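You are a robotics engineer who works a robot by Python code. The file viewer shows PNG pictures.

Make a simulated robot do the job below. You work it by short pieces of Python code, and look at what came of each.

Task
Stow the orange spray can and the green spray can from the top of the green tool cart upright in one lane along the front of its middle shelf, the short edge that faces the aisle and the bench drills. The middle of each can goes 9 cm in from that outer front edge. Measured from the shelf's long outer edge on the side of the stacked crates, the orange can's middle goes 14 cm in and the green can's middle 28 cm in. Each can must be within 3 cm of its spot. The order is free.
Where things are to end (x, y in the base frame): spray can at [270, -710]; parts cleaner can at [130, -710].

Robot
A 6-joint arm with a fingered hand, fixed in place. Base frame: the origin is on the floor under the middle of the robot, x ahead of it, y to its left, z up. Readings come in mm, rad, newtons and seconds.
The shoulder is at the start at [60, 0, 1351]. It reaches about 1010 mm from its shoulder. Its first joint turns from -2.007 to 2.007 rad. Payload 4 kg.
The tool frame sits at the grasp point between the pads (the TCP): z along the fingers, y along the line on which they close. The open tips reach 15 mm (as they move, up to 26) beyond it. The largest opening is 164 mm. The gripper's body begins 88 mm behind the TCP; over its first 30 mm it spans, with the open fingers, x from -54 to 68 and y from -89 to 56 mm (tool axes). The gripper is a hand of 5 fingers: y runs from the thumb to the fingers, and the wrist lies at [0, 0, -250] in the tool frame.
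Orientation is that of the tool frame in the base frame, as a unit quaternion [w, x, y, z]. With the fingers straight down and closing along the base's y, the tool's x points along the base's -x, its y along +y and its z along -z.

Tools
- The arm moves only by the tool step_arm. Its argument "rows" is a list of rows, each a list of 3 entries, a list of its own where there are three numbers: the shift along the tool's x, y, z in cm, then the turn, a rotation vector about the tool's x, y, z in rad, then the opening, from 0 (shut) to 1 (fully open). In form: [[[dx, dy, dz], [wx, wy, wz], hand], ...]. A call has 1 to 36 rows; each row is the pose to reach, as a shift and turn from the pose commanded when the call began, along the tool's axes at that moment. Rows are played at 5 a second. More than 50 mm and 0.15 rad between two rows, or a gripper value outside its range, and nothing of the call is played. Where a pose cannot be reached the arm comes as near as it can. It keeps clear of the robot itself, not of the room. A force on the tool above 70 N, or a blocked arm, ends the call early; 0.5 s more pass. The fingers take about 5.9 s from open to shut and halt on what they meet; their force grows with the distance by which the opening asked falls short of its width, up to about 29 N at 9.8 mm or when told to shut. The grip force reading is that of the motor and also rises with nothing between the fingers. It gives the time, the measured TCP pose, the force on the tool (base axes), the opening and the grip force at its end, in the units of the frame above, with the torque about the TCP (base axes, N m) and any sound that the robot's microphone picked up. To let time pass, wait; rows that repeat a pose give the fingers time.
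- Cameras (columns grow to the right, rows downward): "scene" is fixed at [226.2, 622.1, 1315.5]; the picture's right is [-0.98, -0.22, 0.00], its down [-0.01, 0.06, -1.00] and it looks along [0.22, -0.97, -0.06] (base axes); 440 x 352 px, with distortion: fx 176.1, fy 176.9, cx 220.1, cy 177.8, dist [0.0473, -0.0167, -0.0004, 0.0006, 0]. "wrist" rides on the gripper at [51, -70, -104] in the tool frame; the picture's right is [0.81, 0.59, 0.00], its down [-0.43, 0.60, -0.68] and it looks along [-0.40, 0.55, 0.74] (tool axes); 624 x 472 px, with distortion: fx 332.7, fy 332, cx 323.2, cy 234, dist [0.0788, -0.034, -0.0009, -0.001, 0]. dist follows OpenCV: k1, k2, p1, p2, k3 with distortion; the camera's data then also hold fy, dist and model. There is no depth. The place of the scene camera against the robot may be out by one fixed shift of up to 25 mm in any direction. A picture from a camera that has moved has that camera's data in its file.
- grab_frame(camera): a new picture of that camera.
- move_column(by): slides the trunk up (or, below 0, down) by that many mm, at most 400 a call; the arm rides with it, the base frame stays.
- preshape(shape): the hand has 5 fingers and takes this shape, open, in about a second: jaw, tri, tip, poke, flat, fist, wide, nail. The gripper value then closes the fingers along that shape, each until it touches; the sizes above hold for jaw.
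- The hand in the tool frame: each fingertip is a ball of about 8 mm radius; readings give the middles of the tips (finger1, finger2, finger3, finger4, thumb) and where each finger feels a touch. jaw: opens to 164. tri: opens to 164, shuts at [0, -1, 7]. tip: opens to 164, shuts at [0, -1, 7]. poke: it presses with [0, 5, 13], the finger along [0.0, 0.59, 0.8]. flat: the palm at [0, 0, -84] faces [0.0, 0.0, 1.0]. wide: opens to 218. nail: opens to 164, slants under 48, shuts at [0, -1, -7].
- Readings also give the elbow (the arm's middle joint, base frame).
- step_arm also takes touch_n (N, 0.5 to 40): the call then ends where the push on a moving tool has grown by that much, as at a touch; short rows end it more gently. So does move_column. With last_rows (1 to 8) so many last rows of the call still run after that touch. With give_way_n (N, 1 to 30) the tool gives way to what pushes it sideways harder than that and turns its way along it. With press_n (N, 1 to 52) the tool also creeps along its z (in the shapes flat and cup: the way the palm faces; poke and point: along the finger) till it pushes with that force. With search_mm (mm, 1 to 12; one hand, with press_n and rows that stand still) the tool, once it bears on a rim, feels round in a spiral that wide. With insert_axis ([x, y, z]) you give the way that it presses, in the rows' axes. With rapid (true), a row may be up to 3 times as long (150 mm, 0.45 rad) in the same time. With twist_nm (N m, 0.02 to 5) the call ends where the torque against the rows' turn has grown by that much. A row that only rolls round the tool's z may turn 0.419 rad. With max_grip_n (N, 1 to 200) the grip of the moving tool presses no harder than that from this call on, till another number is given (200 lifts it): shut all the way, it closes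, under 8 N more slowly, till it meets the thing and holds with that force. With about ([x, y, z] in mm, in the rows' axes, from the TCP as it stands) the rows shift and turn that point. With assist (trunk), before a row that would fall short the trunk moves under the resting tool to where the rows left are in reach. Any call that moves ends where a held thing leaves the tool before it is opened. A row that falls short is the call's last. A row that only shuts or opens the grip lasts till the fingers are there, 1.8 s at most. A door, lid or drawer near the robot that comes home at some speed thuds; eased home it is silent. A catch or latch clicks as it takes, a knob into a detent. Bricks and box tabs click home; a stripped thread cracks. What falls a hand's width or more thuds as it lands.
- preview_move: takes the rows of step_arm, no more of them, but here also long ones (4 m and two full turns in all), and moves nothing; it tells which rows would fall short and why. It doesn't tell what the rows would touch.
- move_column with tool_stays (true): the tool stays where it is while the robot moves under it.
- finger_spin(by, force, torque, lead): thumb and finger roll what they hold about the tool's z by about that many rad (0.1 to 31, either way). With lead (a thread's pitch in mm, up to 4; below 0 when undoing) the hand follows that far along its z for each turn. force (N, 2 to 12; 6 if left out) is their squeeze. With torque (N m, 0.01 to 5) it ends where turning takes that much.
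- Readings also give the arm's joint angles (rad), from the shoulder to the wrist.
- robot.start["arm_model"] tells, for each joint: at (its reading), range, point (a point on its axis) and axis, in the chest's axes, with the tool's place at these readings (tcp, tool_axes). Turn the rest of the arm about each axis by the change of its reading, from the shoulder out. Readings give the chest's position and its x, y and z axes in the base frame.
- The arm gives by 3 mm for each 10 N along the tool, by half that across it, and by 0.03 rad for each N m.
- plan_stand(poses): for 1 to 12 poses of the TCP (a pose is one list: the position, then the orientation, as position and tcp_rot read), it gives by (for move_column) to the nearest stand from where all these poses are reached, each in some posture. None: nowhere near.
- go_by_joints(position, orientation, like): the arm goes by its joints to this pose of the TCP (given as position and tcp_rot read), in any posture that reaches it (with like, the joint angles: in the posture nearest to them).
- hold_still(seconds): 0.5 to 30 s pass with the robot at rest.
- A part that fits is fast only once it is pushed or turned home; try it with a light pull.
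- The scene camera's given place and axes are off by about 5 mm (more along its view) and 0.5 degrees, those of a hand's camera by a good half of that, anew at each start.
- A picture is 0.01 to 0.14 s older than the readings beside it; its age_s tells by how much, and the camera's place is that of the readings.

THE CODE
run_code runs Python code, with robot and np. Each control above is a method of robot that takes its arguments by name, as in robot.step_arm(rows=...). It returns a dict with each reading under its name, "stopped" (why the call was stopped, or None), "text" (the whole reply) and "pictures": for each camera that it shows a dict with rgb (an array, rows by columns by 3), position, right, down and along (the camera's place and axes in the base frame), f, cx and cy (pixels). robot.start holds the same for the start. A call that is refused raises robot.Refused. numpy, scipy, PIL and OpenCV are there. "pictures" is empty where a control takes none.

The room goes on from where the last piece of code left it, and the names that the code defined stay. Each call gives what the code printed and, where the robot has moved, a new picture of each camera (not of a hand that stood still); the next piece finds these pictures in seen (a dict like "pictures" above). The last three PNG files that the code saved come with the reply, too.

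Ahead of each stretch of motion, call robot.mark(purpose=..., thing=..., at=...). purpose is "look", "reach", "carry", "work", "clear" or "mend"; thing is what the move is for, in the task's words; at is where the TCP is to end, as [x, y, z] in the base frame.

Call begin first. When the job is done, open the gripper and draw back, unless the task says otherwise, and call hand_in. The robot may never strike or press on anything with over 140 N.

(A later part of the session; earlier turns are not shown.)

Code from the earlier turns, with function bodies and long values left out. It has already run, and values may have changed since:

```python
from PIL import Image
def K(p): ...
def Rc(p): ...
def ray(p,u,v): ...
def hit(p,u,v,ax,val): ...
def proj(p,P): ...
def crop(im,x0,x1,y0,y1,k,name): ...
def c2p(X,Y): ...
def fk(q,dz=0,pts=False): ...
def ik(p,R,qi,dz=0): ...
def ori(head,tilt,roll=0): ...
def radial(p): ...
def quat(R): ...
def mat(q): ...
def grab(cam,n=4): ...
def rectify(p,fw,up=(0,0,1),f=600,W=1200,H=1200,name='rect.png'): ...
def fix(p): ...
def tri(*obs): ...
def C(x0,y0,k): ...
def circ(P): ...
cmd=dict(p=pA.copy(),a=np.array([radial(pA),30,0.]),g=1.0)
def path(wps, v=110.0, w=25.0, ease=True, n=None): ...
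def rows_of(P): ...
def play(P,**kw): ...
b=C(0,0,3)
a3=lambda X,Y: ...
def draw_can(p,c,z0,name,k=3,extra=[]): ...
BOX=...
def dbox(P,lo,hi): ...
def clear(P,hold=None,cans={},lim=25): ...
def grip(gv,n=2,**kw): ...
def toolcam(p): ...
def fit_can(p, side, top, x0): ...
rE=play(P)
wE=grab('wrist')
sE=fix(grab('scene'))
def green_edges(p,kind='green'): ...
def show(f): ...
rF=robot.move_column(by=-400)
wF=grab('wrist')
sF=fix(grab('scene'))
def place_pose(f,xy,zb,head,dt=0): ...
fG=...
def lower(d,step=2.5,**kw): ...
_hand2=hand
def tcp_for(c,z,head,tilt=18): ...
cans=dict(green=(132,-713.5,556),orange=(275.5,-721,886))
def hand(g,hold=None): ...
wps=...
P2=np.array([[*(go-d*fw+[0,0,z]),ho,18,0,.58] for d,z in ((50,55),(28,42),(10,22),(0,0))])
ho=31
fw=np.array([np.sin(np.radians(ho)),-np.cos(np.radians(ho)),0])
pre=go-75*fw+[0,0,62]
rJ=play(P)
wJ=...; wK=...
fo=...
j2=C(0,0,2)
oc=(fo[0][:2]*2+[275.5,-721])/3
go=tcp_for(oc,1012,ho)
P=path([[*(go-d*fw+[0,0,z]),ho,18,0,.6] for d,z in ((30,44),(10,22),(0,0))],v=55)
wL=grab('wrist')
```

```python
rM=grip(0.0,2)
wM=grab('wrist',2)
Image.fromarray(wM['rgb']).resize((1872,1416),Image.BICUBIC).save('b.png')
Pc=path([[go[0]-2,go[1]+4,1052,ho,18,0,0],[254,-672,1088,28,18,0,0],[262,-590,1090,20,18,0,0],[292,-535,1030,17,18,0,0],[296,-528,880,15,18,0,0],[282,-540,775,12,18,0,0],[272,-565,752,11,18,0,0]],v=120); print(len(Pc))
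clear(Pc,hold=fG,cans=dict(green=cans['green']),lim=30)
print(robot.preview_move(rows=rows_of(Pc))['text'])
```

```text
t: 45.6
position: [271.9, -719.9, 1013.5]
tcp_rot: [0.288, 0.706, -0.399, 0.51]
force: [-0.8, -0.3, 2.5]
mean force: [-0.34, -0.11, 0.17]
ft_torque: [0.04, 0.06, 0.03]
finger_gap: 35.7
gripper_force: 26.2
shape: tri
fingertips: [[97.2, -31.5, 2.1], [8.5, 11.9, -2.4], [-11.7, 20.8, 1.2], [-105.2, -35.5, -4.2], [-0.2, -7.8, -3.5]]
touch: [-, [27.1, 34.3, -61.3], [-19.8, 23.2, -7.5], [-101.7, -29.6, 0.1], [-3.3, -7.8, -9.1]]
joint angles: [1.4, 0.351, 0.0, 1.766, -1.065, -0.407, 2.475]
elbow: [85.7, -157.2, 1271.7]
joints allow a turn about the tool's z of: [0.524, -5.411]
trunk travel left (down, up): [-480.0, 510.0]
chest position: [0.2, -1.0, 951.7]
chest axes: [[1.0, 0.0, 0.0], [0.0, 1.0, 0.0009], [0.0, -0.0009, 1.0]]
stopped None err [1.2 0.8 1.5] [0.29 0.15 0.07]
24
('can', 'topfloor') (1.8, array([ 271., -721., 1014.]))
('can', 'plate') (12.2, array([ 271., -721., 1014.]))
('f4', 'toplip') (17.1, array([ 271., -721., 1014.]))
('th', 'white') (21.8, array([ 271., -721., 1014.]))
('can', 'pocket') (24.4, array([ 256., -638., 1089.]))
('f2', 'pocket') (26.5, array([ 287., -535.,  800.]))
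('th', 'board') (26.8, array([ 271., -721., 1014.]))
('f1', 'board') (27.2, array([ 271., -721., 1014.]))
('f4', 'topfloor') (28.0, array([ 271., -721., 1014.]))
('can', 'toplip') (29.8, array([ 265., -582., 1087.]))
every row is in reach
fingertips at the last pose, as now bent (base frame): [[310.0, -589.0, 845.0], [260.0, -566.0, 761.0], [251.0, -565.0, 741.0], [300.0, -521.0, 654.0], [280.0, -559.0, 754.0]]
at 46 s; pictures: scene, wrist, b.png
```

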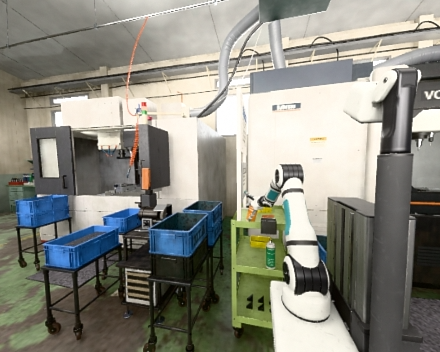

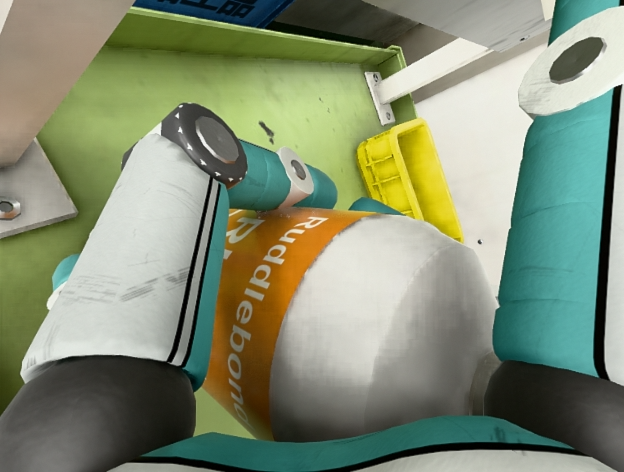

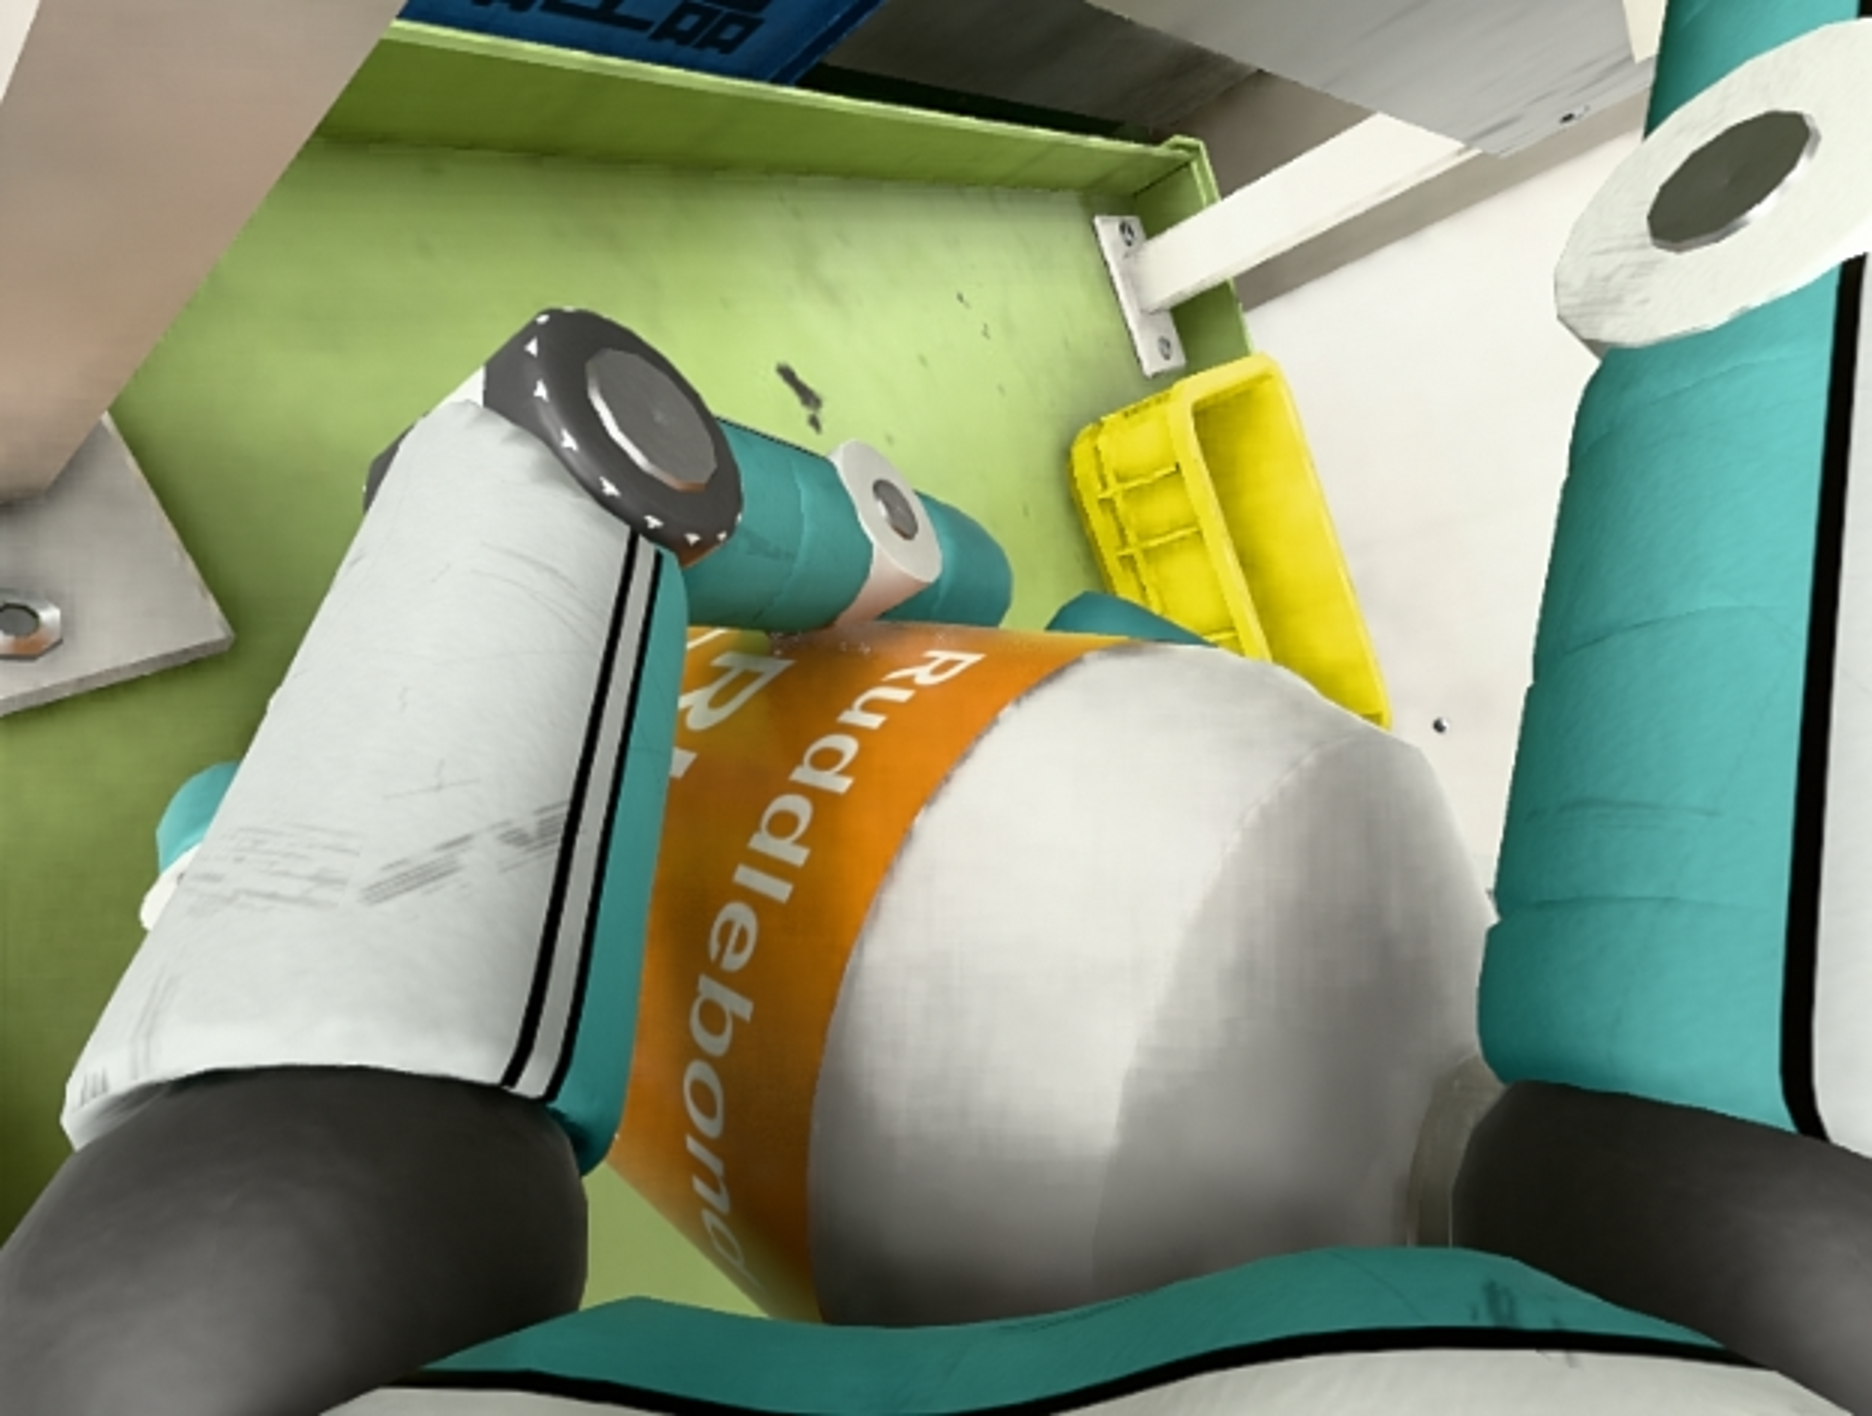

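```python
XT2=([25,-5,-55.],[np.cos(.6),0,-np.sin(.6)],[0,1.,0],[0,0,1.])
fM=fit_can(toolcam(wM),[b(*u) for u in [(890,620),(1010,629),(1130,639),(610,1165),(690,1240),(768,1313)]],[b(*u) for u in [(1085,657),(1000,715),(920,815),(850,960),(815,1100),(808,1220),(820,1315)]],XT2); show(fM)
Rm=mat(rM['tcp_rot']); print(Rm@fM[1],Rm@(fM[0]-160*fM[1])+rM['position'])
for t in rM['touch']:
    if t is not None and not isinstance(t,str):
        d=np.array(t)-fM[0]; print(t,'h',round(160+d@fM[1]),'rad',(d-(d@fM[1])*fM[1]).round(1),np.linalg.norm(np.cross(d,fM[1])).round(1))
print('nozzle top',fM[0]+45*fM[1])
wM2=grab('wrist',2); sM=fix(grab('scene'))
Image.fromarray(wM2['rgb']).resize((1872,1416),Image.BICUBIC).save('b.png')
crop(sM['rgb'],228,288,180,240,16,'c1.png')
```

```text
ring [ 15.6   1.6 -59.2] axis [ 0.802  0.099 -0.589] pitch 36.3 roll 5.7 bottom [-112.7  -14.2   35.1] res 0.09
[-0.244  0.212  0.946] [ 283.021 -710.712  895.519]
[27.1, 34.3, -61.3] h 174 rad [ 0.5 31.3  6. ] 31.9
[-19.8, 23.2, -7.5] h 103 rad [10.1 27.2 18.3] 34.3
[-101.7, -29.6, 0.1] h 28 rad [-11.4 -18.1 -18.5] 28.3
[-3.3, -7.8, -9.1] h 114 rad [17.7 -4.9 23.2] 29.6
nozzle top [ 51.708   6.094 -85.722]
at 46 s; pictures: b.png, c1.png
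```

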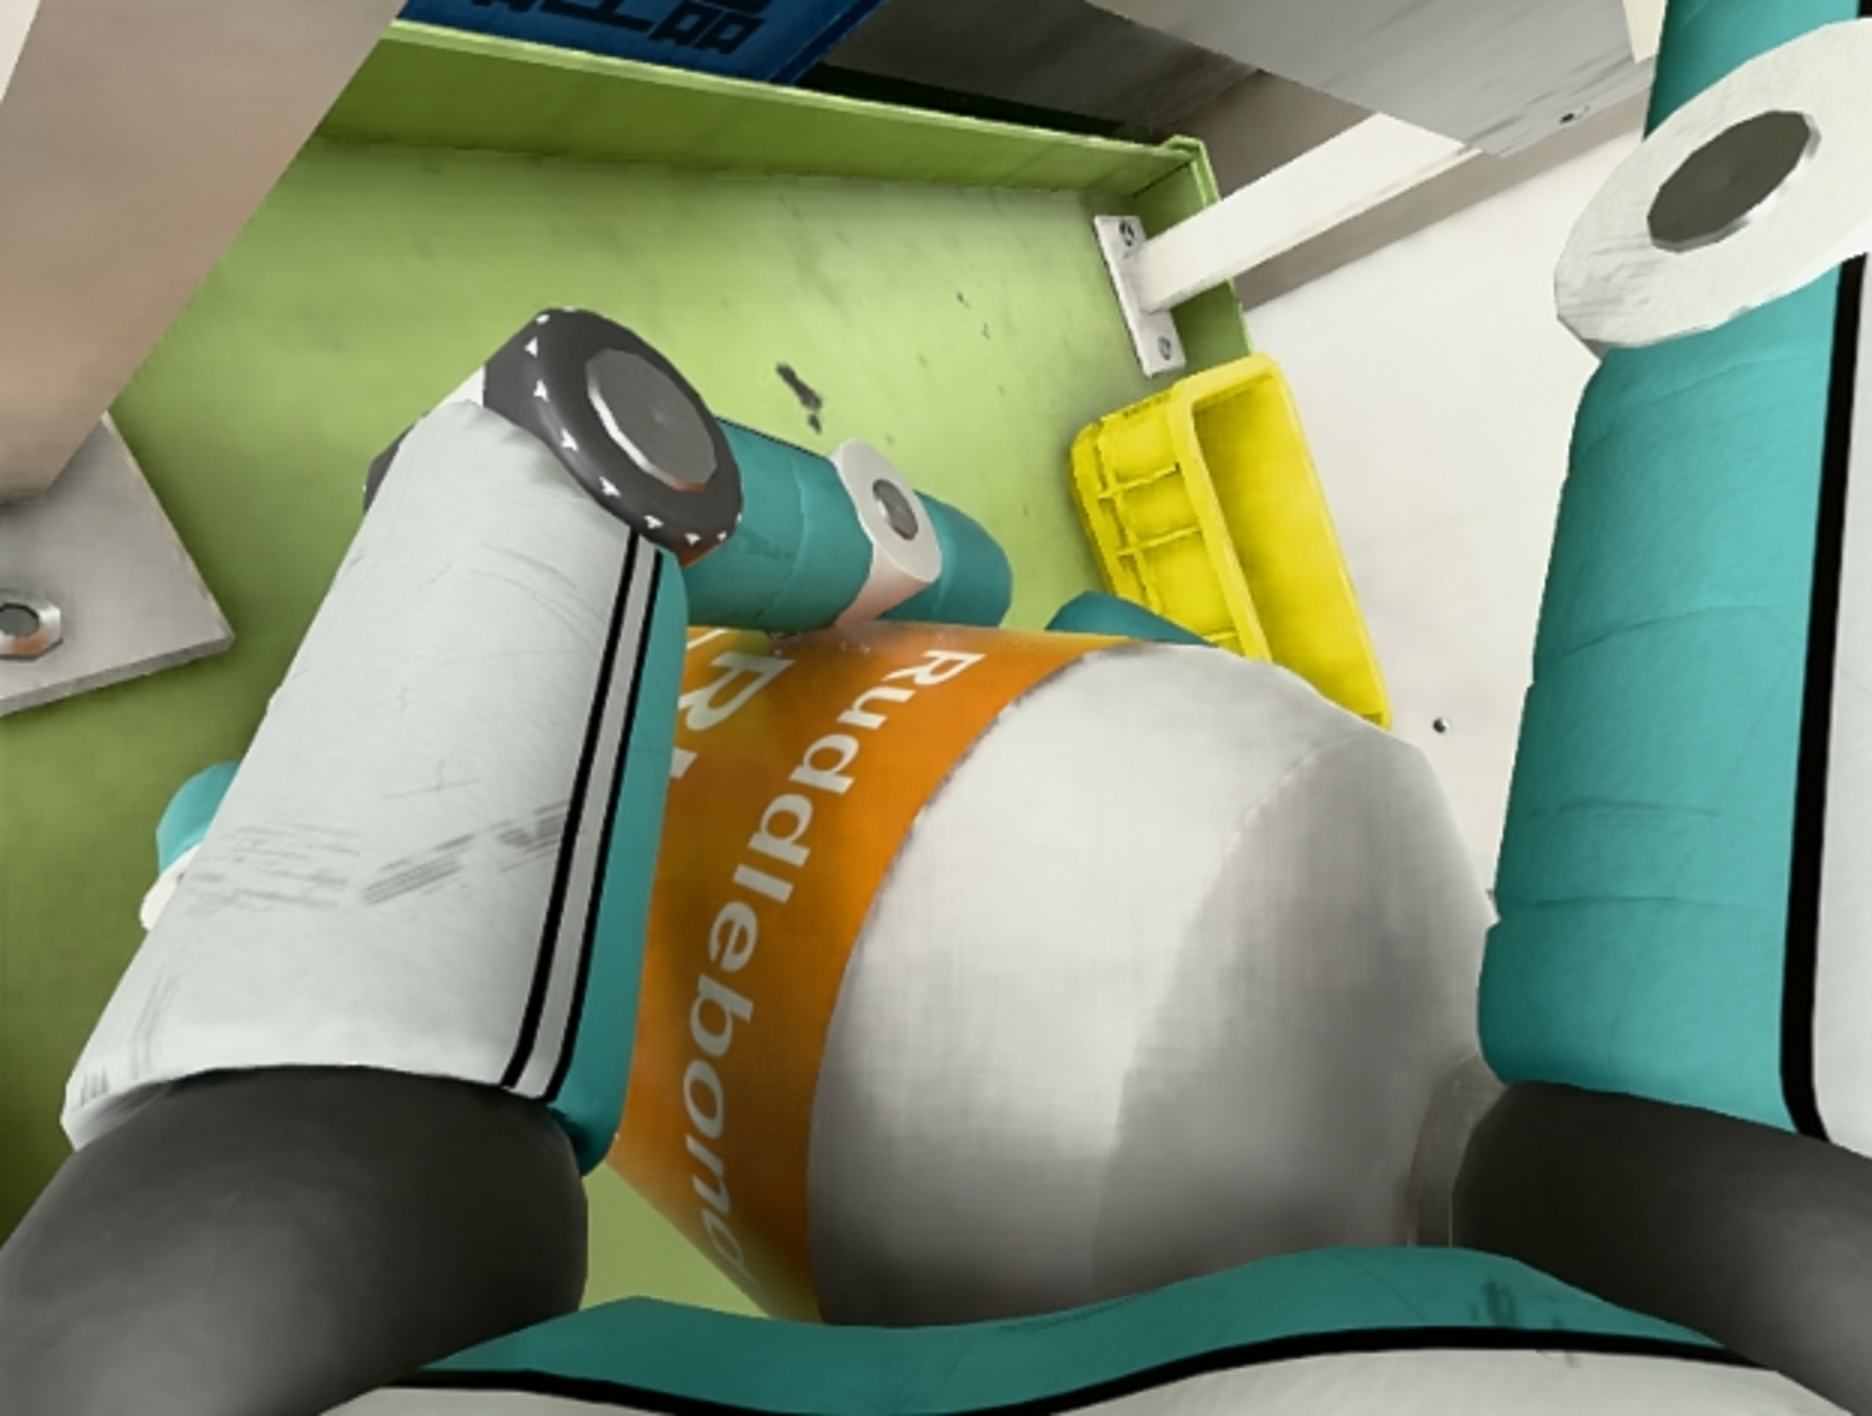

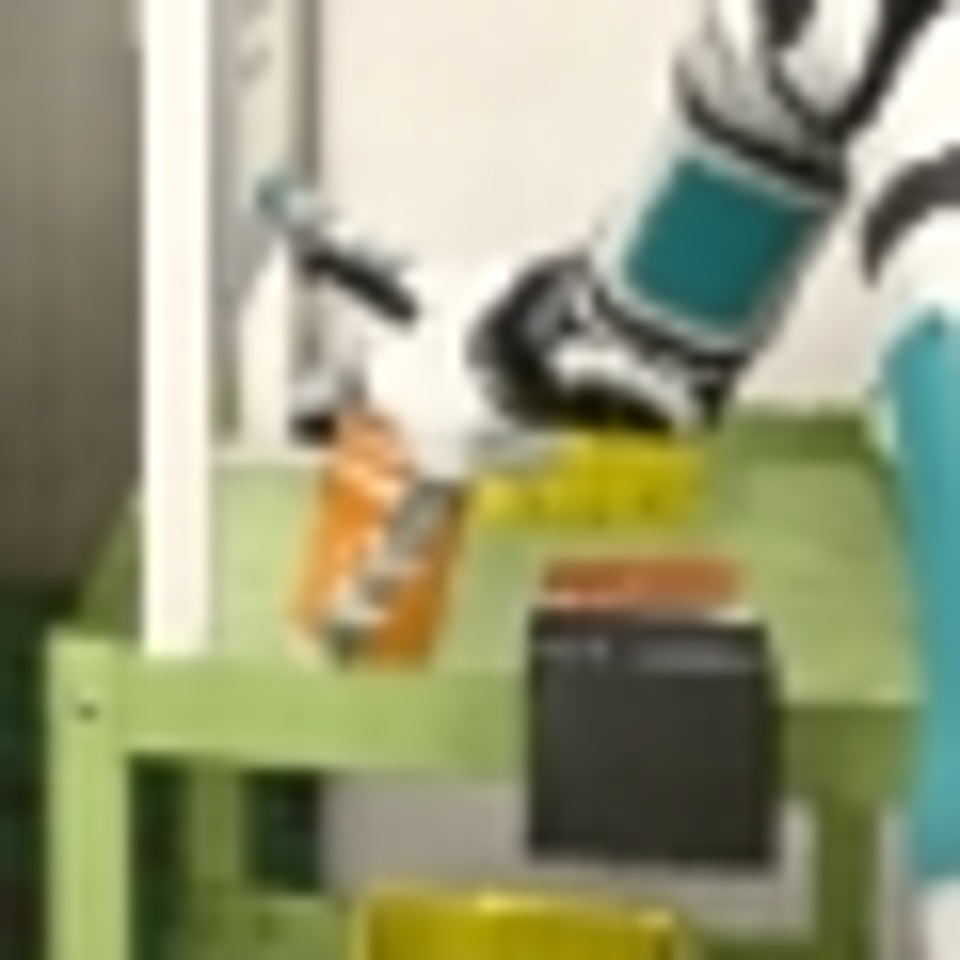

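```python
robot.mark(purpose='carry',thing='orange spray can',at=[270,-750,668])
P=path([[*(cmd['p']+[-1,2,24]),ho,19,0,0]],v=25)
rN=play(P)
wN=grab('wrist',2)
Image.fromarray(wN['rgb']).resize((1872,1416),Image.BICUBIC).save('b.png')
```

```text
t: 47.3
position: [270.5, -716.7, 1037.1]
tcp_rot: [0.284, 0.71, -0.4, 0.505]
force: [-0.8, -0.5, -3.7]
ft_torque: [-0.13, -0.04, 0.0]
finger_gap: 20.5
gripper_force: 29.2
shape: tri
fingertips: [[90.5, -29.0, 4.9], [4.1, 5.3, -0.6], [-6.0, 16.6, 1.2], [-103.3, -34.8, -4.0], [-0.7, -6.7, 2.6]]
touch: [-, [25.0, 31.1, -61.1], [-24.2, 31.8, -23.5], [-101.9, -30.0, -1.1], [-2.5, -22.2, -24.4]]
joint angles: [1.401, 0.314, 0.0, 1.744, -1.227, -0.374, 2.648]
elbow: [86.4, -142.9, 1274.3]
joints allow a turn about the tool's z of: [0.349, -5.585]
trunk travel left (down, up): [-480.0, 510.0]
chest position: [0.3, -1.3, 950.6]
chest axes: [[1.0, 0.0, -0.0001], [0.0, 1.0, 0.0013], [0.0001, -0.0013, 1.0]]
stopped None err [0.8 2.  1.1] [0.17 0.06 0.24]
at 47 s; pictures: scene, wrist, b.png
```

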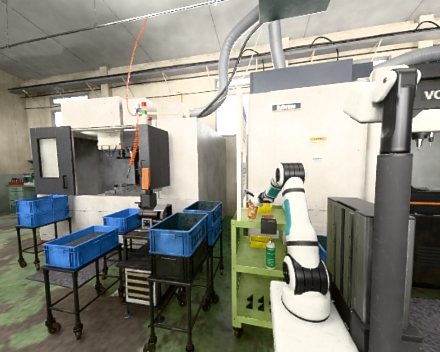

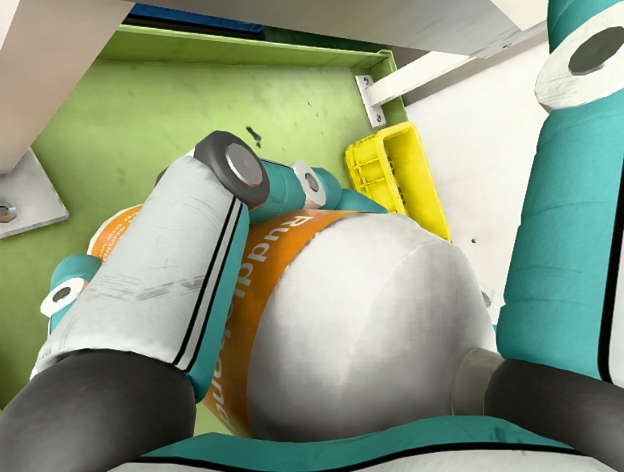

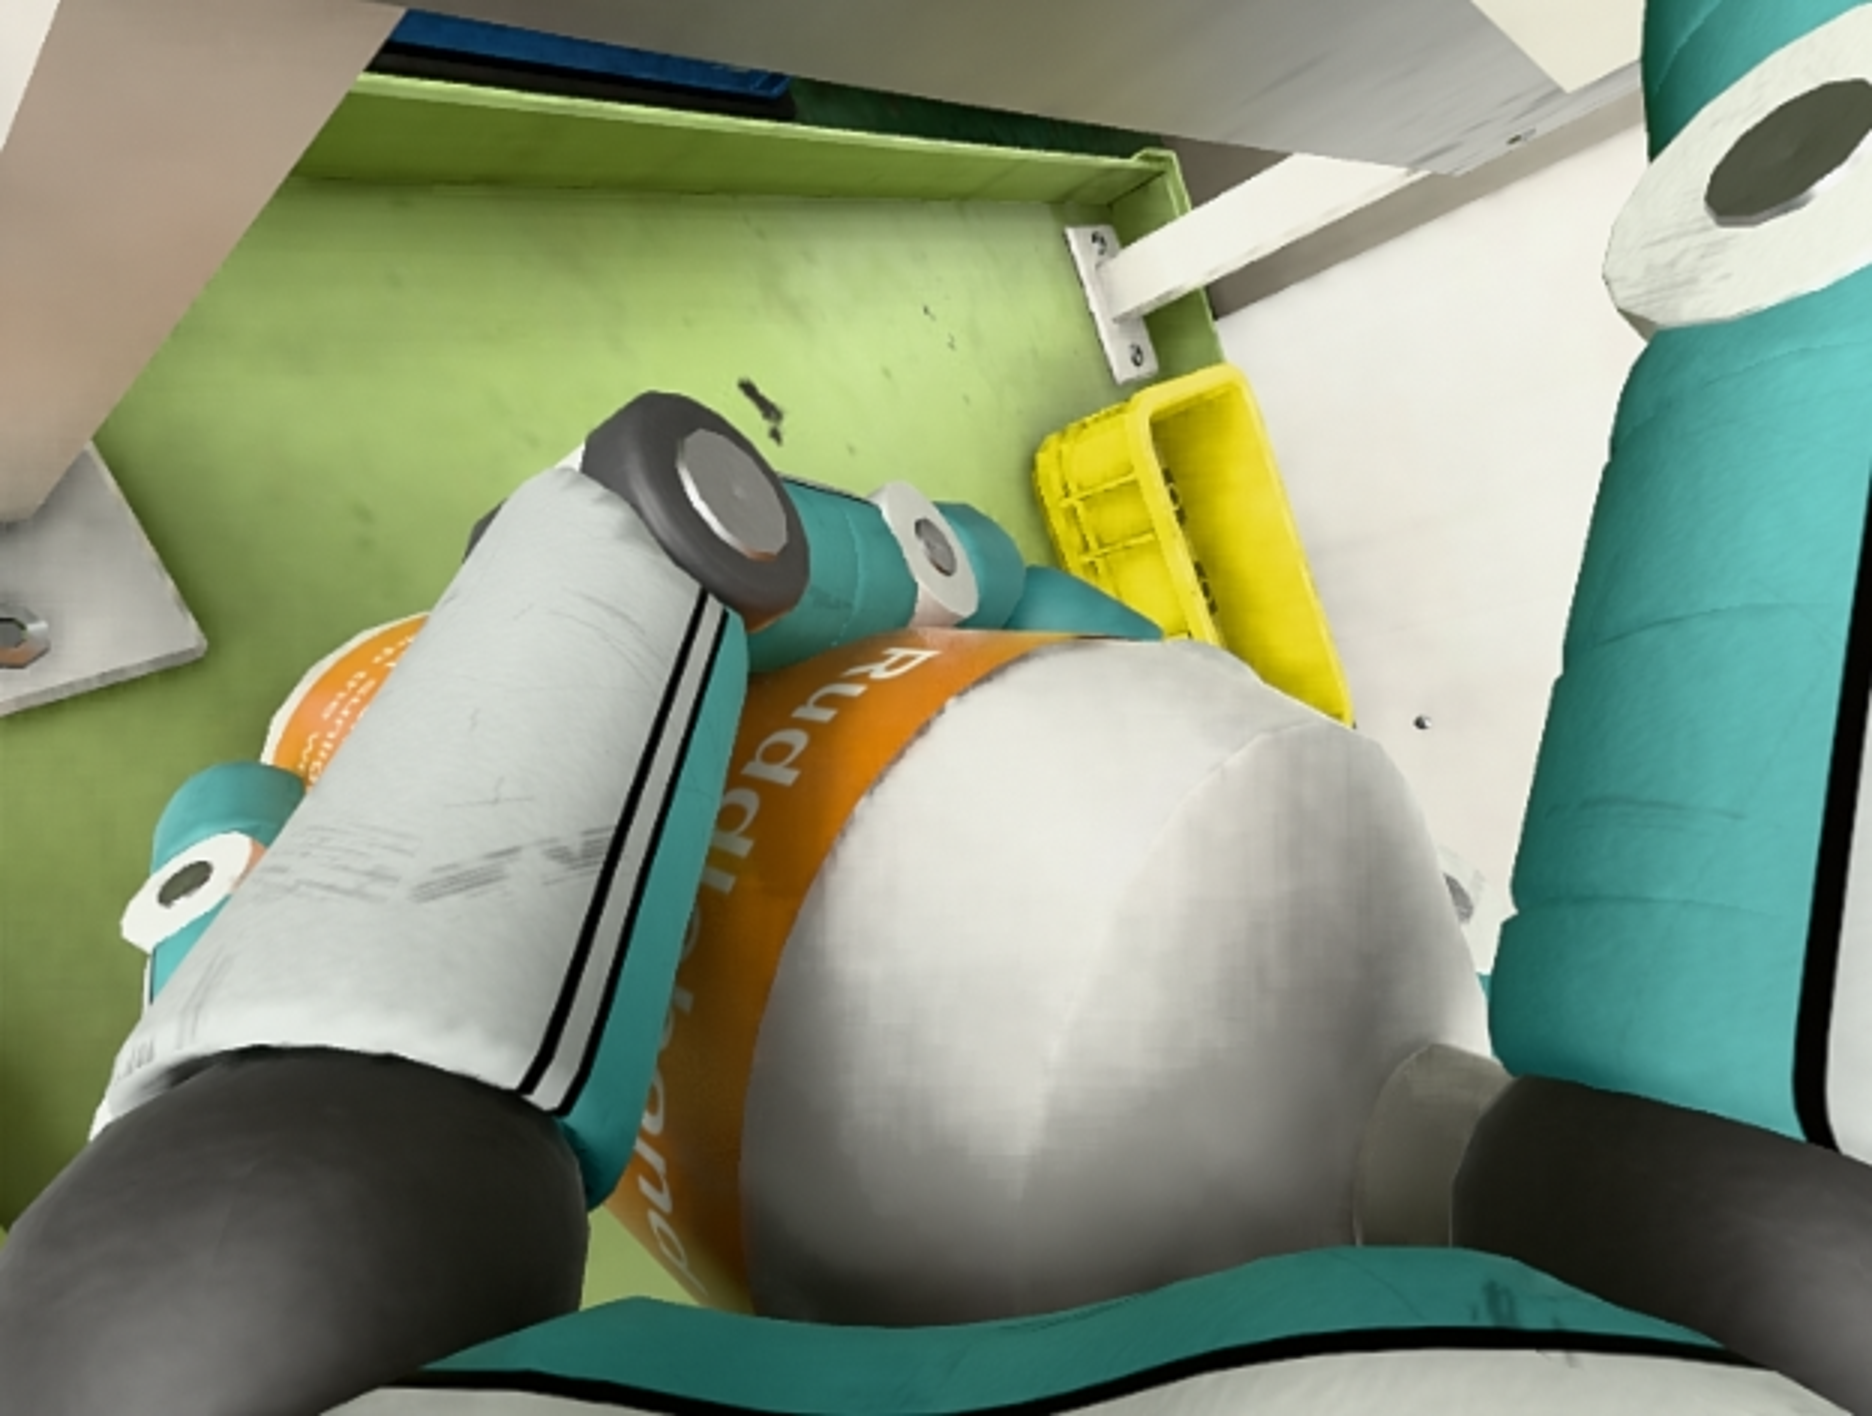

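```python
fN=fit_can(toolcam(wN),[b(*u) for u in [(425,613),(910,628),(1080,635),(600,1213),(660,1262),(712,1303)]],[b(*u) for u in [(1035,652),(945,707),(865,800),(790,940),(750,1080),(740,1200),(750,1305)]],XT2); show(fN)
rO=robot.hold_still(seconds=1.5); print(rO['text'])
wO=grab('wrist',2)
Image.fromarray(wO['rgb']).resize((1872,1416),Image.BICUBIC).save('b.png')
def edge(w):
    m=green_edges(w,'o'); return [int(np.where(m[v,200:360])[0].max()+200) for v in (230,260,300,340,380,420)], int(m[215:430,200:360].sum())
print(edge(wM),edge(wN),edge(wO))
```

```text
ring [ 14.   -1.4 -60.4] axis [ 0.812  0.052 -0.581] pitch 35.6 roll 3.0 bottom [-116.    -9.7   32.5] res 0.65
t: 48.8
position: [270.4, -716.8, 1037.1]
tcp_rot: [0.284, 0.71, -0.4, 0.505]
force: [1.0, 0.4, -3.4]
mean force: [-0.29, -0.07, -3.52]
ft_torque: [-0.14, -0.05, -0.03]
finger_gap: 21.4
gripper_force: 28.8
shape: tri
fingertips: [[90.5, -29.0, 4.9], [3.9, 4.6, 0.3], [-7.7, 15.8, 2.1], [-105.9, -35.5, -6.3], [-0.1, -5.0, 1.8]]
touch: [-, [25.0, 31.1, -61.6], [-25.1, 31.4, -24.2], [-104.2, -32.5, -2.5], [-2.7, -21.3, -22.7]]
joint angles: [1.401, 0.314, 0.0, 1.744, -1.227, -0.374, 2.646]
elbow: [86.4, -142.9, 1274.3]
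trunk travel left (down, up): [-480.0, 510.0]
chest position: [0.3, -1.3, 950.6]
chest axes: [[1.0, 0.0, -0.0001], [0.0, 1.0, 0.0013], [0.0001, -0.0013, 1.0]]
([341, 313, 290, 276, 269, 271], 13313) ([320, 291, 267, 253, 246, 251], 7623) ([317, 289, 265, 251, 245, 250], 7606)
at 49 s; pictures: scene, wrist, b.png
```

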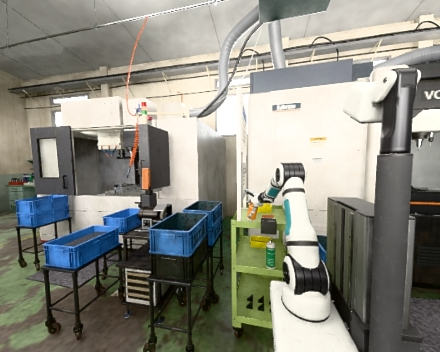

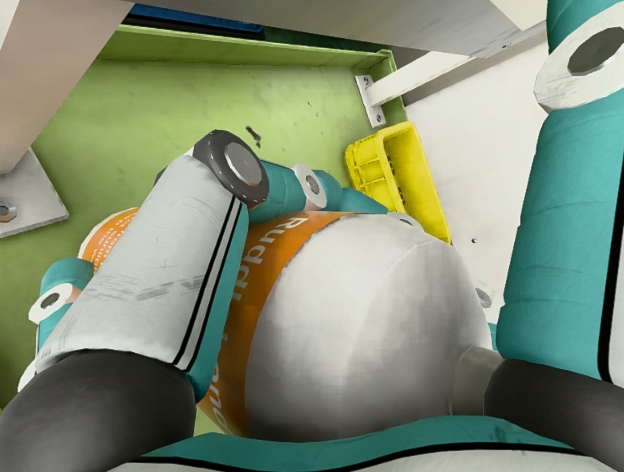

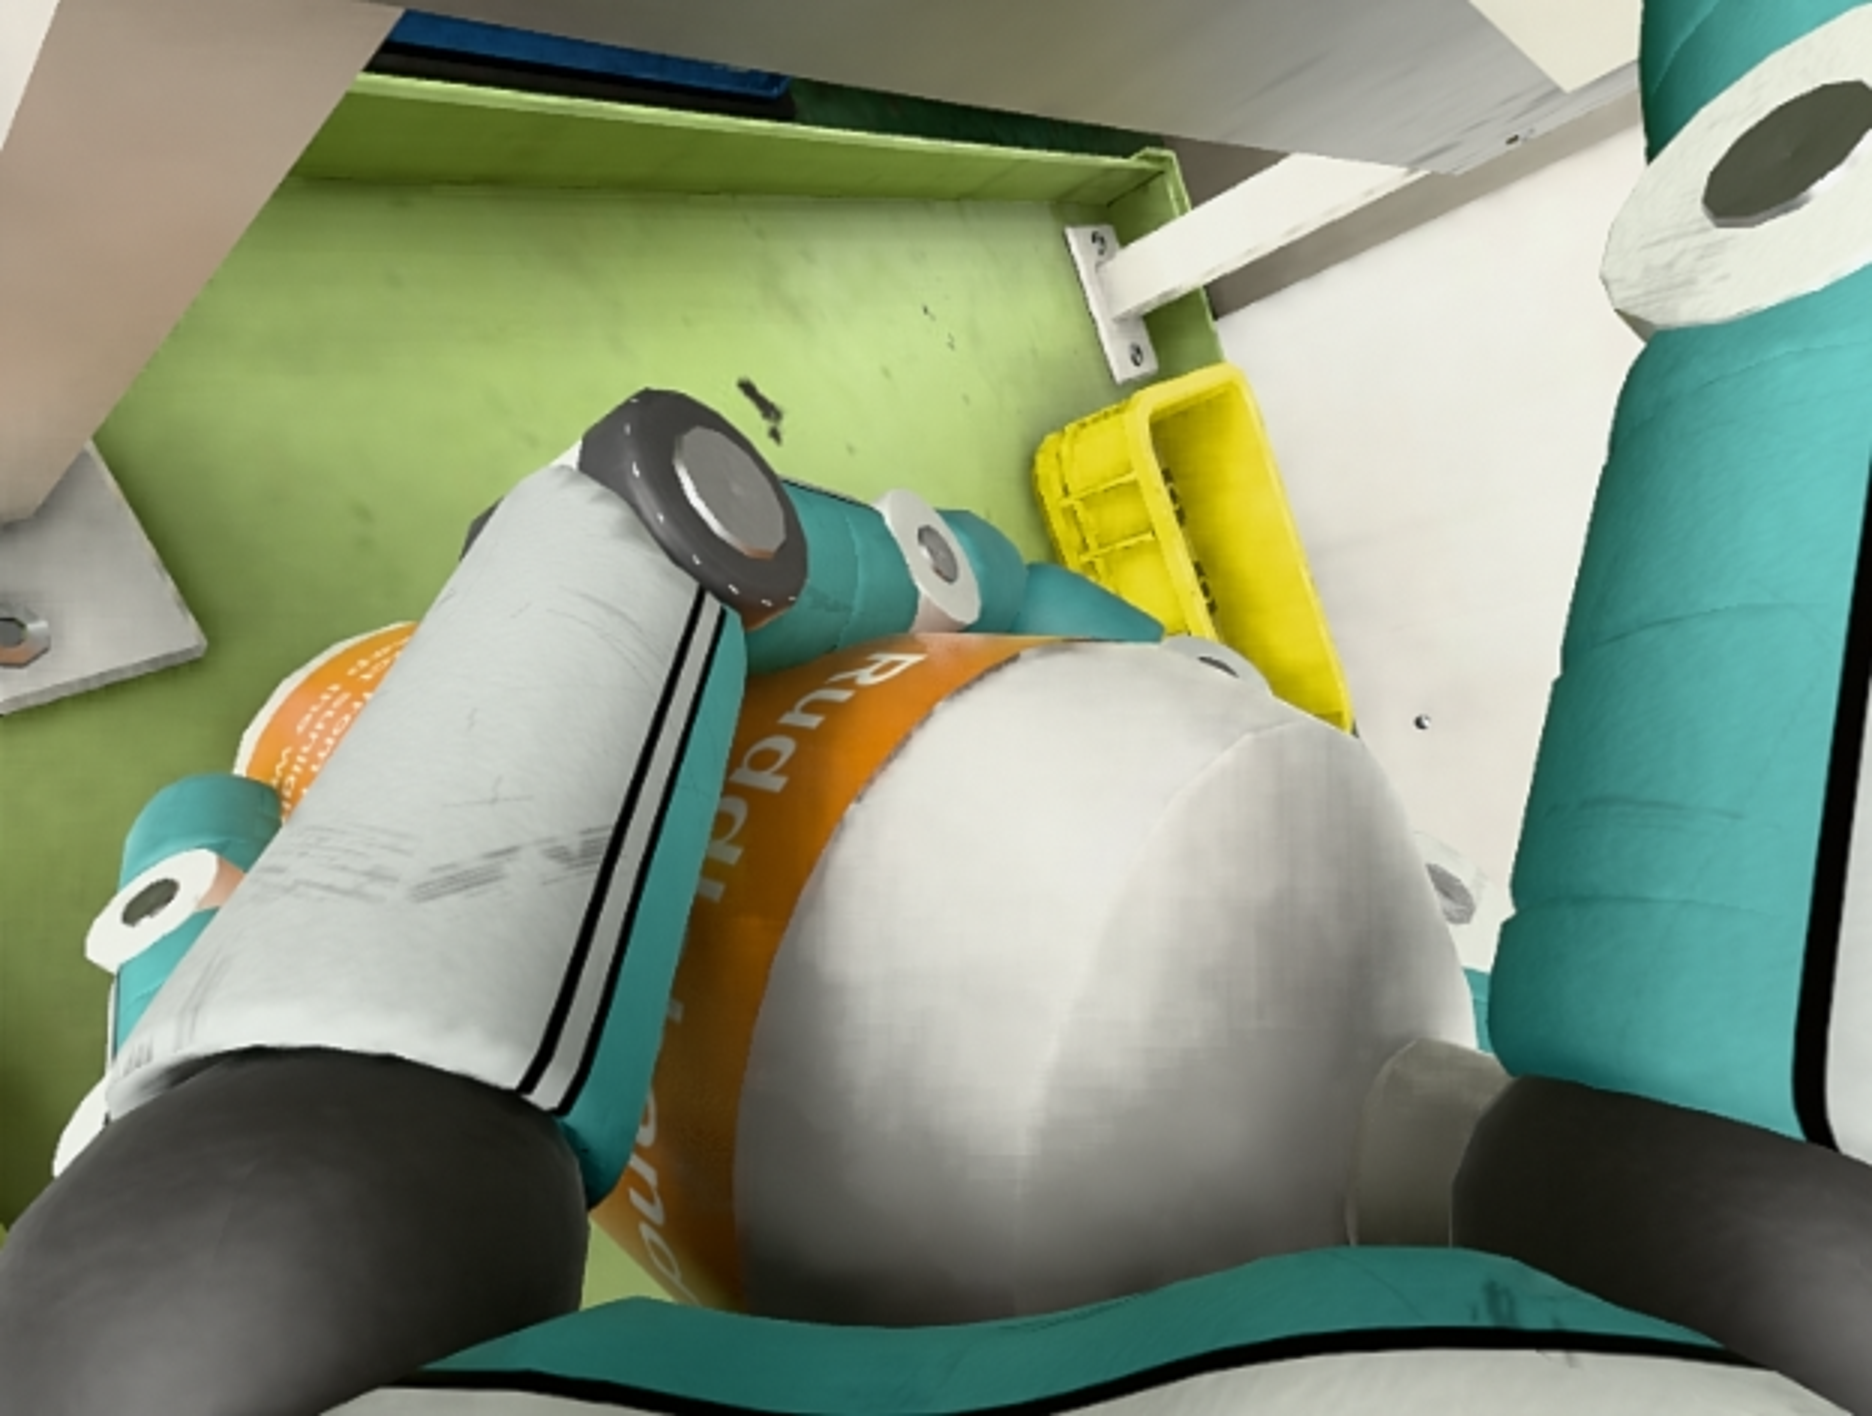

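```python
fO=fit_can(toolcam(wO),[b(*u) for u in [(412,620),(915,631),(1080,638),(592,1222),(650,1268),(695,1302)]],[b(*u) for u in [(1025,654),(938,707),(858,800),(783,940),(745,1080),(736,1200),(746,1305)]],XT2); show(fO)
def hand(g,hold=None):
    H=_hand2(g,hold); r=g*82+8; Z=np.array([0,0,1.])
    for n,a in dict(f2=36,f3=-36,th=180).items():
        u=np.array([np.sin(np.radians(a)),np.cos(np.radians(a)),0])
        k=[46*u-89*Z,(69+(r-36)*.52)*u-(36+(r-36)*.28)*Z,(r+10+max(0,36-r)*.3)*u-6*Z,r*u+7*Z]
        H[n]=(np.vstack([np.linspace(k[i],k[i+1],10) for i in range(3)]),np.linspace(12,8,30))
    return H
po=place_pose(fO,(272,-710),556+12,0); print(po)
wp1=[[268,-712,1072,29,20,0,0],[258,-665,1094,25,20,0,0],[262,-590,1092,20,20,0,0],[283,-545,1030,17,21,0,0],[286,-545,880,13,26,-1,0],[280,-560,775,8,31,-2,0],[275,-590,745,5,33,-3,0]]
Pc=path(wp1,v=105); print(len(Pc))
P2=np.array([[271,-650,737,3,po[4],po[5],0],[po[0],po[1]+30,732,1,po[4],po[5],0],[po[0],po[1]+6,712,0,po[4],po[5],0],po,po-[0,0,12,0,0,0,0]])
clear(np.vstack([Pc,P2]),hold=fO,cans=dict(green=cans['green']),lim=40)
print(robot.preview_move(rows=rows_of(Pc))['text'])
def armcheck(P,q):
    for x in P:
        q,c=ik(x[:3],ori(*x[3:6]),q,-400); o=fk(q,-400,True)[2]
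        F=np.linspace(o[5],o[4],20)
        print(x[:3].round(),q,o[5].round(),{m:int((dbox(F,*BOX[m])-50).min()) for m in ('pocket','toplip')})
armcheck(np.vstack([Pc[::3],P2]),np.array(rO['joint angles']))
```

```text
ring [ 13.2  -1.5 -60.3] axis [ 0.822  0.062 -0.567] pitch 34.6 roll 3.5 bottom [-118.2  -11.4   30.4] res 0.53
[ 269.511 -752.247  683.089    0.      34.524   -4.292    0.   ]
26
('can', 'midfloor') (1.0, array([ 270., -752.,  671.]))
('f1', 'toplip') (11.7, array([ 282., -555.,  792.]))
('f1', 'topfloor') (11.7, array([ 282., -555.,  792.]))
('cam', 'postL') (14.9, array([ 270., -722.,  732.]))
('palm', 'pocket') (15.5, array([ 270., -734.,  722.]))
('can', 'midlip') (18.8, array([ 270., -704.,  733.]))
('cam', 'toplip') (19.0, array([ 270., -704.,  733.]))
('cam', 'topfloor') (19.0, array([ 270., -704.,  733.]))
('can', 'topfloor') (21.5, array([ 270., -719., 1038.]))
('f2', 'pocket') (22.9, array([ 283., -551.,  814.]))
('f4', 'midfloor') (25.3, array([ 270., -752.,  671.]))
('palm', 'toplip') (26.0, array([ 270., -722.,  732.]))
('palm', 'topfloor') (26.0, array([ 270., -722.,  732.]))
('can', 'plate') (26.7, array([ 270., -719., 1038.]))
('f1', 'board') (27.3, array([ 270., -718., 1045.]))
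('can', 'pocket') (27.7, array([ 258., -647., 1094.]))
('cam', 'plate') (28.3, array([ 270., -722.,  732.]))
('cam', 'white') (29.8, array([ 270., -722.,  732.]))
('can', 'toplip') (30.6, array([ 260., -676., 1092.]))
('th', 'white') (31.3, array([ 269., -716., 1061.]))
('f3', 'pocket') (32.9, array([ 285., -545.,  977.]))
('f1', 'white') (33.6, array([ 260., -676., 1092.]))
('f1', 'plate') (34.2, array([ 282., -555.,  792.]))
('f4', 'toplip') (35.7, array([ 270., -719., 1038.]))
('th', 'board') (36.3, array([ 269., -716., 1061.]))
('f4', 'midlip') (38.7, array([ 270., -752.,  671.]))
('can', 'white') (39.8, array([ 270., -719., 1038.]))
every row is in reach
fingertips at the last pose, as now bent (base frame): [[313.0, -638.0, 817.0], [271.0, -591.0, 749.0], [259.0, -588.0, 739.0], [300.0, -522.0, 659.0], [280.0, -589.0, 745.0]]
[ 270. -718. 1045.] [ 1.399  0.311  0.     1.73  -1.268 -0.359  2.695] [ 149. -515. 1128.] {'pocket': 125, 'toplip': 171}
[ 261. -688. 1089.] [ 1.373  0.172  0.     1.79  -1.453 -0.253  2.926] [ 156. -478. 1175.] {'pocket': 180, 'toplip': 230}
[ 260. -616. 1093.] [ 1.294 -0.031  0.     2.016 -0.992 -0.115  2.524] [ 173. -398. 1179.] {'pocket': 221, 'toplip': 281}
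[ 273. -561. 1070.] [ 1.181 -0.143  0.     2.188  0.497 -0.135  1.102] [ 199. -338. 1157.] {'pocket': 244, 'toplip': 309}
[ 284. -545. 1005.] [ 1.112 -0.079  0.     2.288  0.577 -0.303  1.079] [ 219. -322. 1097.] {'pocket': 222, 'toplip': 289}
[ 286. -545.  936.] [ 1.092  0.051  0.     2.326  0.509 -0.43   1.184] [ 228. -324. 1037.] {'pocket': 195, 'toplip': 263}
[ 286. -545.  867.] [ 1.074  0.207  0.     2.331  0.495 -0.543  1.245] [ 237. -327.  978.] {'pocket': 181, 'toplip': 245}
[ 282. -554.  797.] [ 1.069  0.388  0.     2.282  0.518 -0.619  1.279] [ 247. -340.  921.] {'pocket': 168, 'toplip': 228}
[ 276. -583.  750.] [ 1.089  0.541  0.     2.162  0.584 -0.61   1.241] [ 256. -374.  885.] {'pocket': 137, 'toplip': 195}
[ 271. -650.  737.] [ 1.147  0.661  0.     1.944  0.678 -0.496  1.096] [ 260. -444.  879.] {'pocket': 73, 'toplip': 124}
[ 270. -722.  732.] [ 1.191  0.795  0.     1.693  0.829 -0.407  0.92 ] [ 266. -516.  874.] {'pocket': 21, 'toplip': 52}
[ 270. -746.  712.] [ 1.201  0.883  0.     1.586  0.876 -0.398  0.876] [ 270. -540.  854.] {'pocket': 14, 'toplip': 32}
[ 270. -752.  683.] [ 1.205  0.955  0.     1.54   0.825 -0.413  0.929] [ 270. -546.  825.] {'pocket': 13, 'toplip': 40}
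[ 270. -752.  671.] [ 1.205  0.981  0.     1.529  0.801 -0.423  0.954] [ 270. -546.  813.] {'pocket': 14, 'toplip': 46}
at 49 s; pictures: scene, wrist
```

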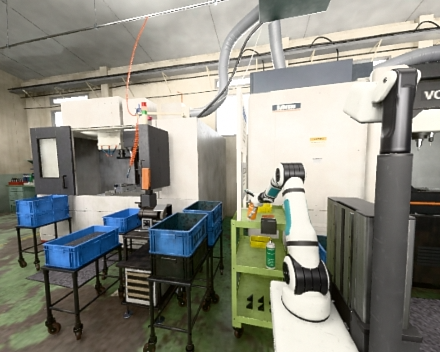

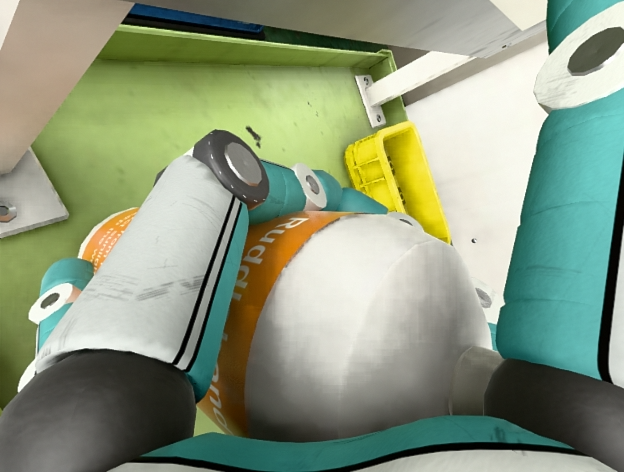

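```python
for rr,ww,ss,cc,obs in ((rE,wE,sE,C(220,165,12),dict(f1=(298,102),cam=(222,158),camL=(195,155),camT=(220,135))),(rF,wF,sF,C(220,200,12),dict(f1=(302,400),cam=(225,525),camL=(205,525),camT=(225,502)))):
    f1=mat(rr['tcp_rot'])@np.array(rr['fingertips'][0])+rr['position']
    off=f1-hit(ss,*cc(*obs['f1']),1,f1[1])
    print(off.round(1),[(k,(hit(ss,*cc(*obs[k]),1,ww['position'][1]+8)+off-ww['position']).round()) for k in ('cam','camL','camT')])
po=place_pose(fO,(272,-708),556+12,1.5); print(po)
wp1=[[268,-712,1068,27,16,0,0],[260,-662,1088,21,13,0,0],[266,-585,1086,17,13,0,0],[285,-532,1025,16,16,0,0],[286,-527,880,13,24,-1,0],[281,-535,775,9,30,-2,0],[276,-570,742,6,32,-3,0]]
Pc=path(wp1,v=105); print(len(Pc))
P2=np.array([[271,-650,737,4,po[4],po[5],0],[po[0],po[1]+35,732,2,po[4],po[5],0],[po[0],po[1]+6,708,1.5,po[4],po[5],0],po,po-[0,0,12,0,0,0,0]])
clear(np.vstack([Pc,P2]),hold=fO,cans=dict(green=cans['green']),lim=32)
print(robot.preview_move(rows=rows_of(Pc))['text'])
armcheck(Pc[::2],np.array(rO['joint angles']))
```

```text
[-2.3 -0.  -9.2] [('cam', array([ 3.,  8., -2.])), ('camL', array([16.,  8., -1.])), ('camT', array([4., 8., 9.]))]
[ 1.8  0.  -9.7] [('cam', array([5., 8., 2.])), ('camL', array([15.,  8.,  1.])), ('camT', array([ 5.,  8., 13.]))]
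[ 270.618 -750.297  683.089    1.5     34.524   -4.292    0.   ]
27
('can', 'midfloor') (1.0, array([ 271., -750.,  671.]))
('palm', 'pocket') (13.6, array([ 271., -737.,  714.]))
('cam', 'postL') (14.7, array([ 271., -723.,  726.]))
('can', 'midlip') (18.2, array([ 271., -699.,  733.]))
('cam', 'toplip') (19.0, array([ 271., -699.,  733.]))
('cam', 'topfloor') (19.0, array([ 271., -699.,  733.]))
('can', 'topfloor') (21.3, array([ 270., -719., 1038.]))
('can', 'toplip') (21.6, array([ 261., -645., 1088.]))
('f4', 'midfloor') (25.3, array([ 271., -750.,  671.]))
('can', 'plate') (26.4, array([ 270., -719., 1038.]))
('f1', 'board') (27.6, array([ 270., -719., 1038.]))
('cam', 'plate') (28.5, array([ 271., -715.,  732.]))
('palm', 'toplip') (29.9, array([ 271., -715.,  732.]))
('palm', 'topfloor') (29.9, array([ 271., -715.,  732.]))
('th', 'white') (30.3, array([ 269., -715., 1060.]))
('f2', 'pocket') (31.9, array([ 284., -530.,  811.]))
every row is in reach
fingertips at the last pose, as now bent (base frame): [[315.0, -616.0, 815.0], [272.0, -571.0, 746.0], [260.0, -568.0, 736.0], [300.0, -503.0, 655.0], [281.0, -569.0, 742.0]]
[ 270. -718. 1045.] [ 1.396  0.31   0.     1.744 -1.175 -0.362  2.607] [ 150. -513. 1123.] {'pocket': 121, 'toplip': 168}
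[ 267. -706. 1074.] [ 1.365  0.236  0.     1.799 -0.897 -0.301  2.38 ] [ 162. -489. 1140.] {'pocket': 144, 'toplip': 195}
[ 260. -662. 1088.] [ 1.317  0.098  0.     1.96  -0.406 -0.281  1.937] [ 173. -434. 1144.] {'pocket': 172, 'toplip': 231}
[ 262. -616. 1087.] [ 1.254 -0.018  0.     2.095 -0.005 -0.279  1.575] [ 186. -385. 1144.] {'pocket': 202, 'toplip': 265}
[ 268. -577. 1084.] [ 1.191 -0.112  0.     2.2    0.287 -0.3    1.315] [ 197. -344. 1141.] {'pocket': 230, 'toplip': 295}
[ 280. -543. 1052.] [ 1.115 -0.145  0.     2.302  0.477 -0.366  1.165] [ 212. -310. 1115.] {'pocket': 241, 'toplip': 308}
[ 285. -531. 1012.] [ 1.081 -0.107  0.     2.355  0.51  -0.429  1.162] [ 220. -301. 1084.] {'pocket': 234, 'toplip': 302}
[ 286. -529.  970.] [ 1.07  -0.036  0.     2.381  0.499 -0.486  1.196] [ 224. -300. 1051.] {'pocket': 222, 'toplip': 290}
[ 286. -527.  924.] [ 1.06   0.054  0.     2.395  0.49  -0.544  1.23 ] [ 229. -302. 1016.] {'pocket': 211, 'toplip': 278}
[ 286. -527.  879.] [ 1.05   0.155  0.     2.394  0.489 -0.598  1.261] [ 235. -305.  981.] {'pocket': 203, 'toplip': 268}
[ 285. -528.  833.] [ 1.044  0.267  0.     2.376  0.493 -0.645  1.291] [ 240. -310.  946.] {'pocket': 197, 'toplip': 259}
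[ 282. -533.  790.] [ 1.043  0.381  0.     2.341  0.506 -0.679  1.312] [ 245. -317.  911.] {'pocket': 190, 'toplip': 251}
[ 279. -550.  756.] [ 1.057  0.488  0.     2.268  0.534 -0.68   1.302] [ 251. -338.  885.] {'pocket': 171, 'toplip': 231}
[ 276. -570.  742.] [ 1.076  0.548  0.     2.2    0.554 -0.659  1.278] [ 254. -359.  875.] {'pocket': 151, 'toplip': 209}
at 49 s; pictures: scene, wrist
```

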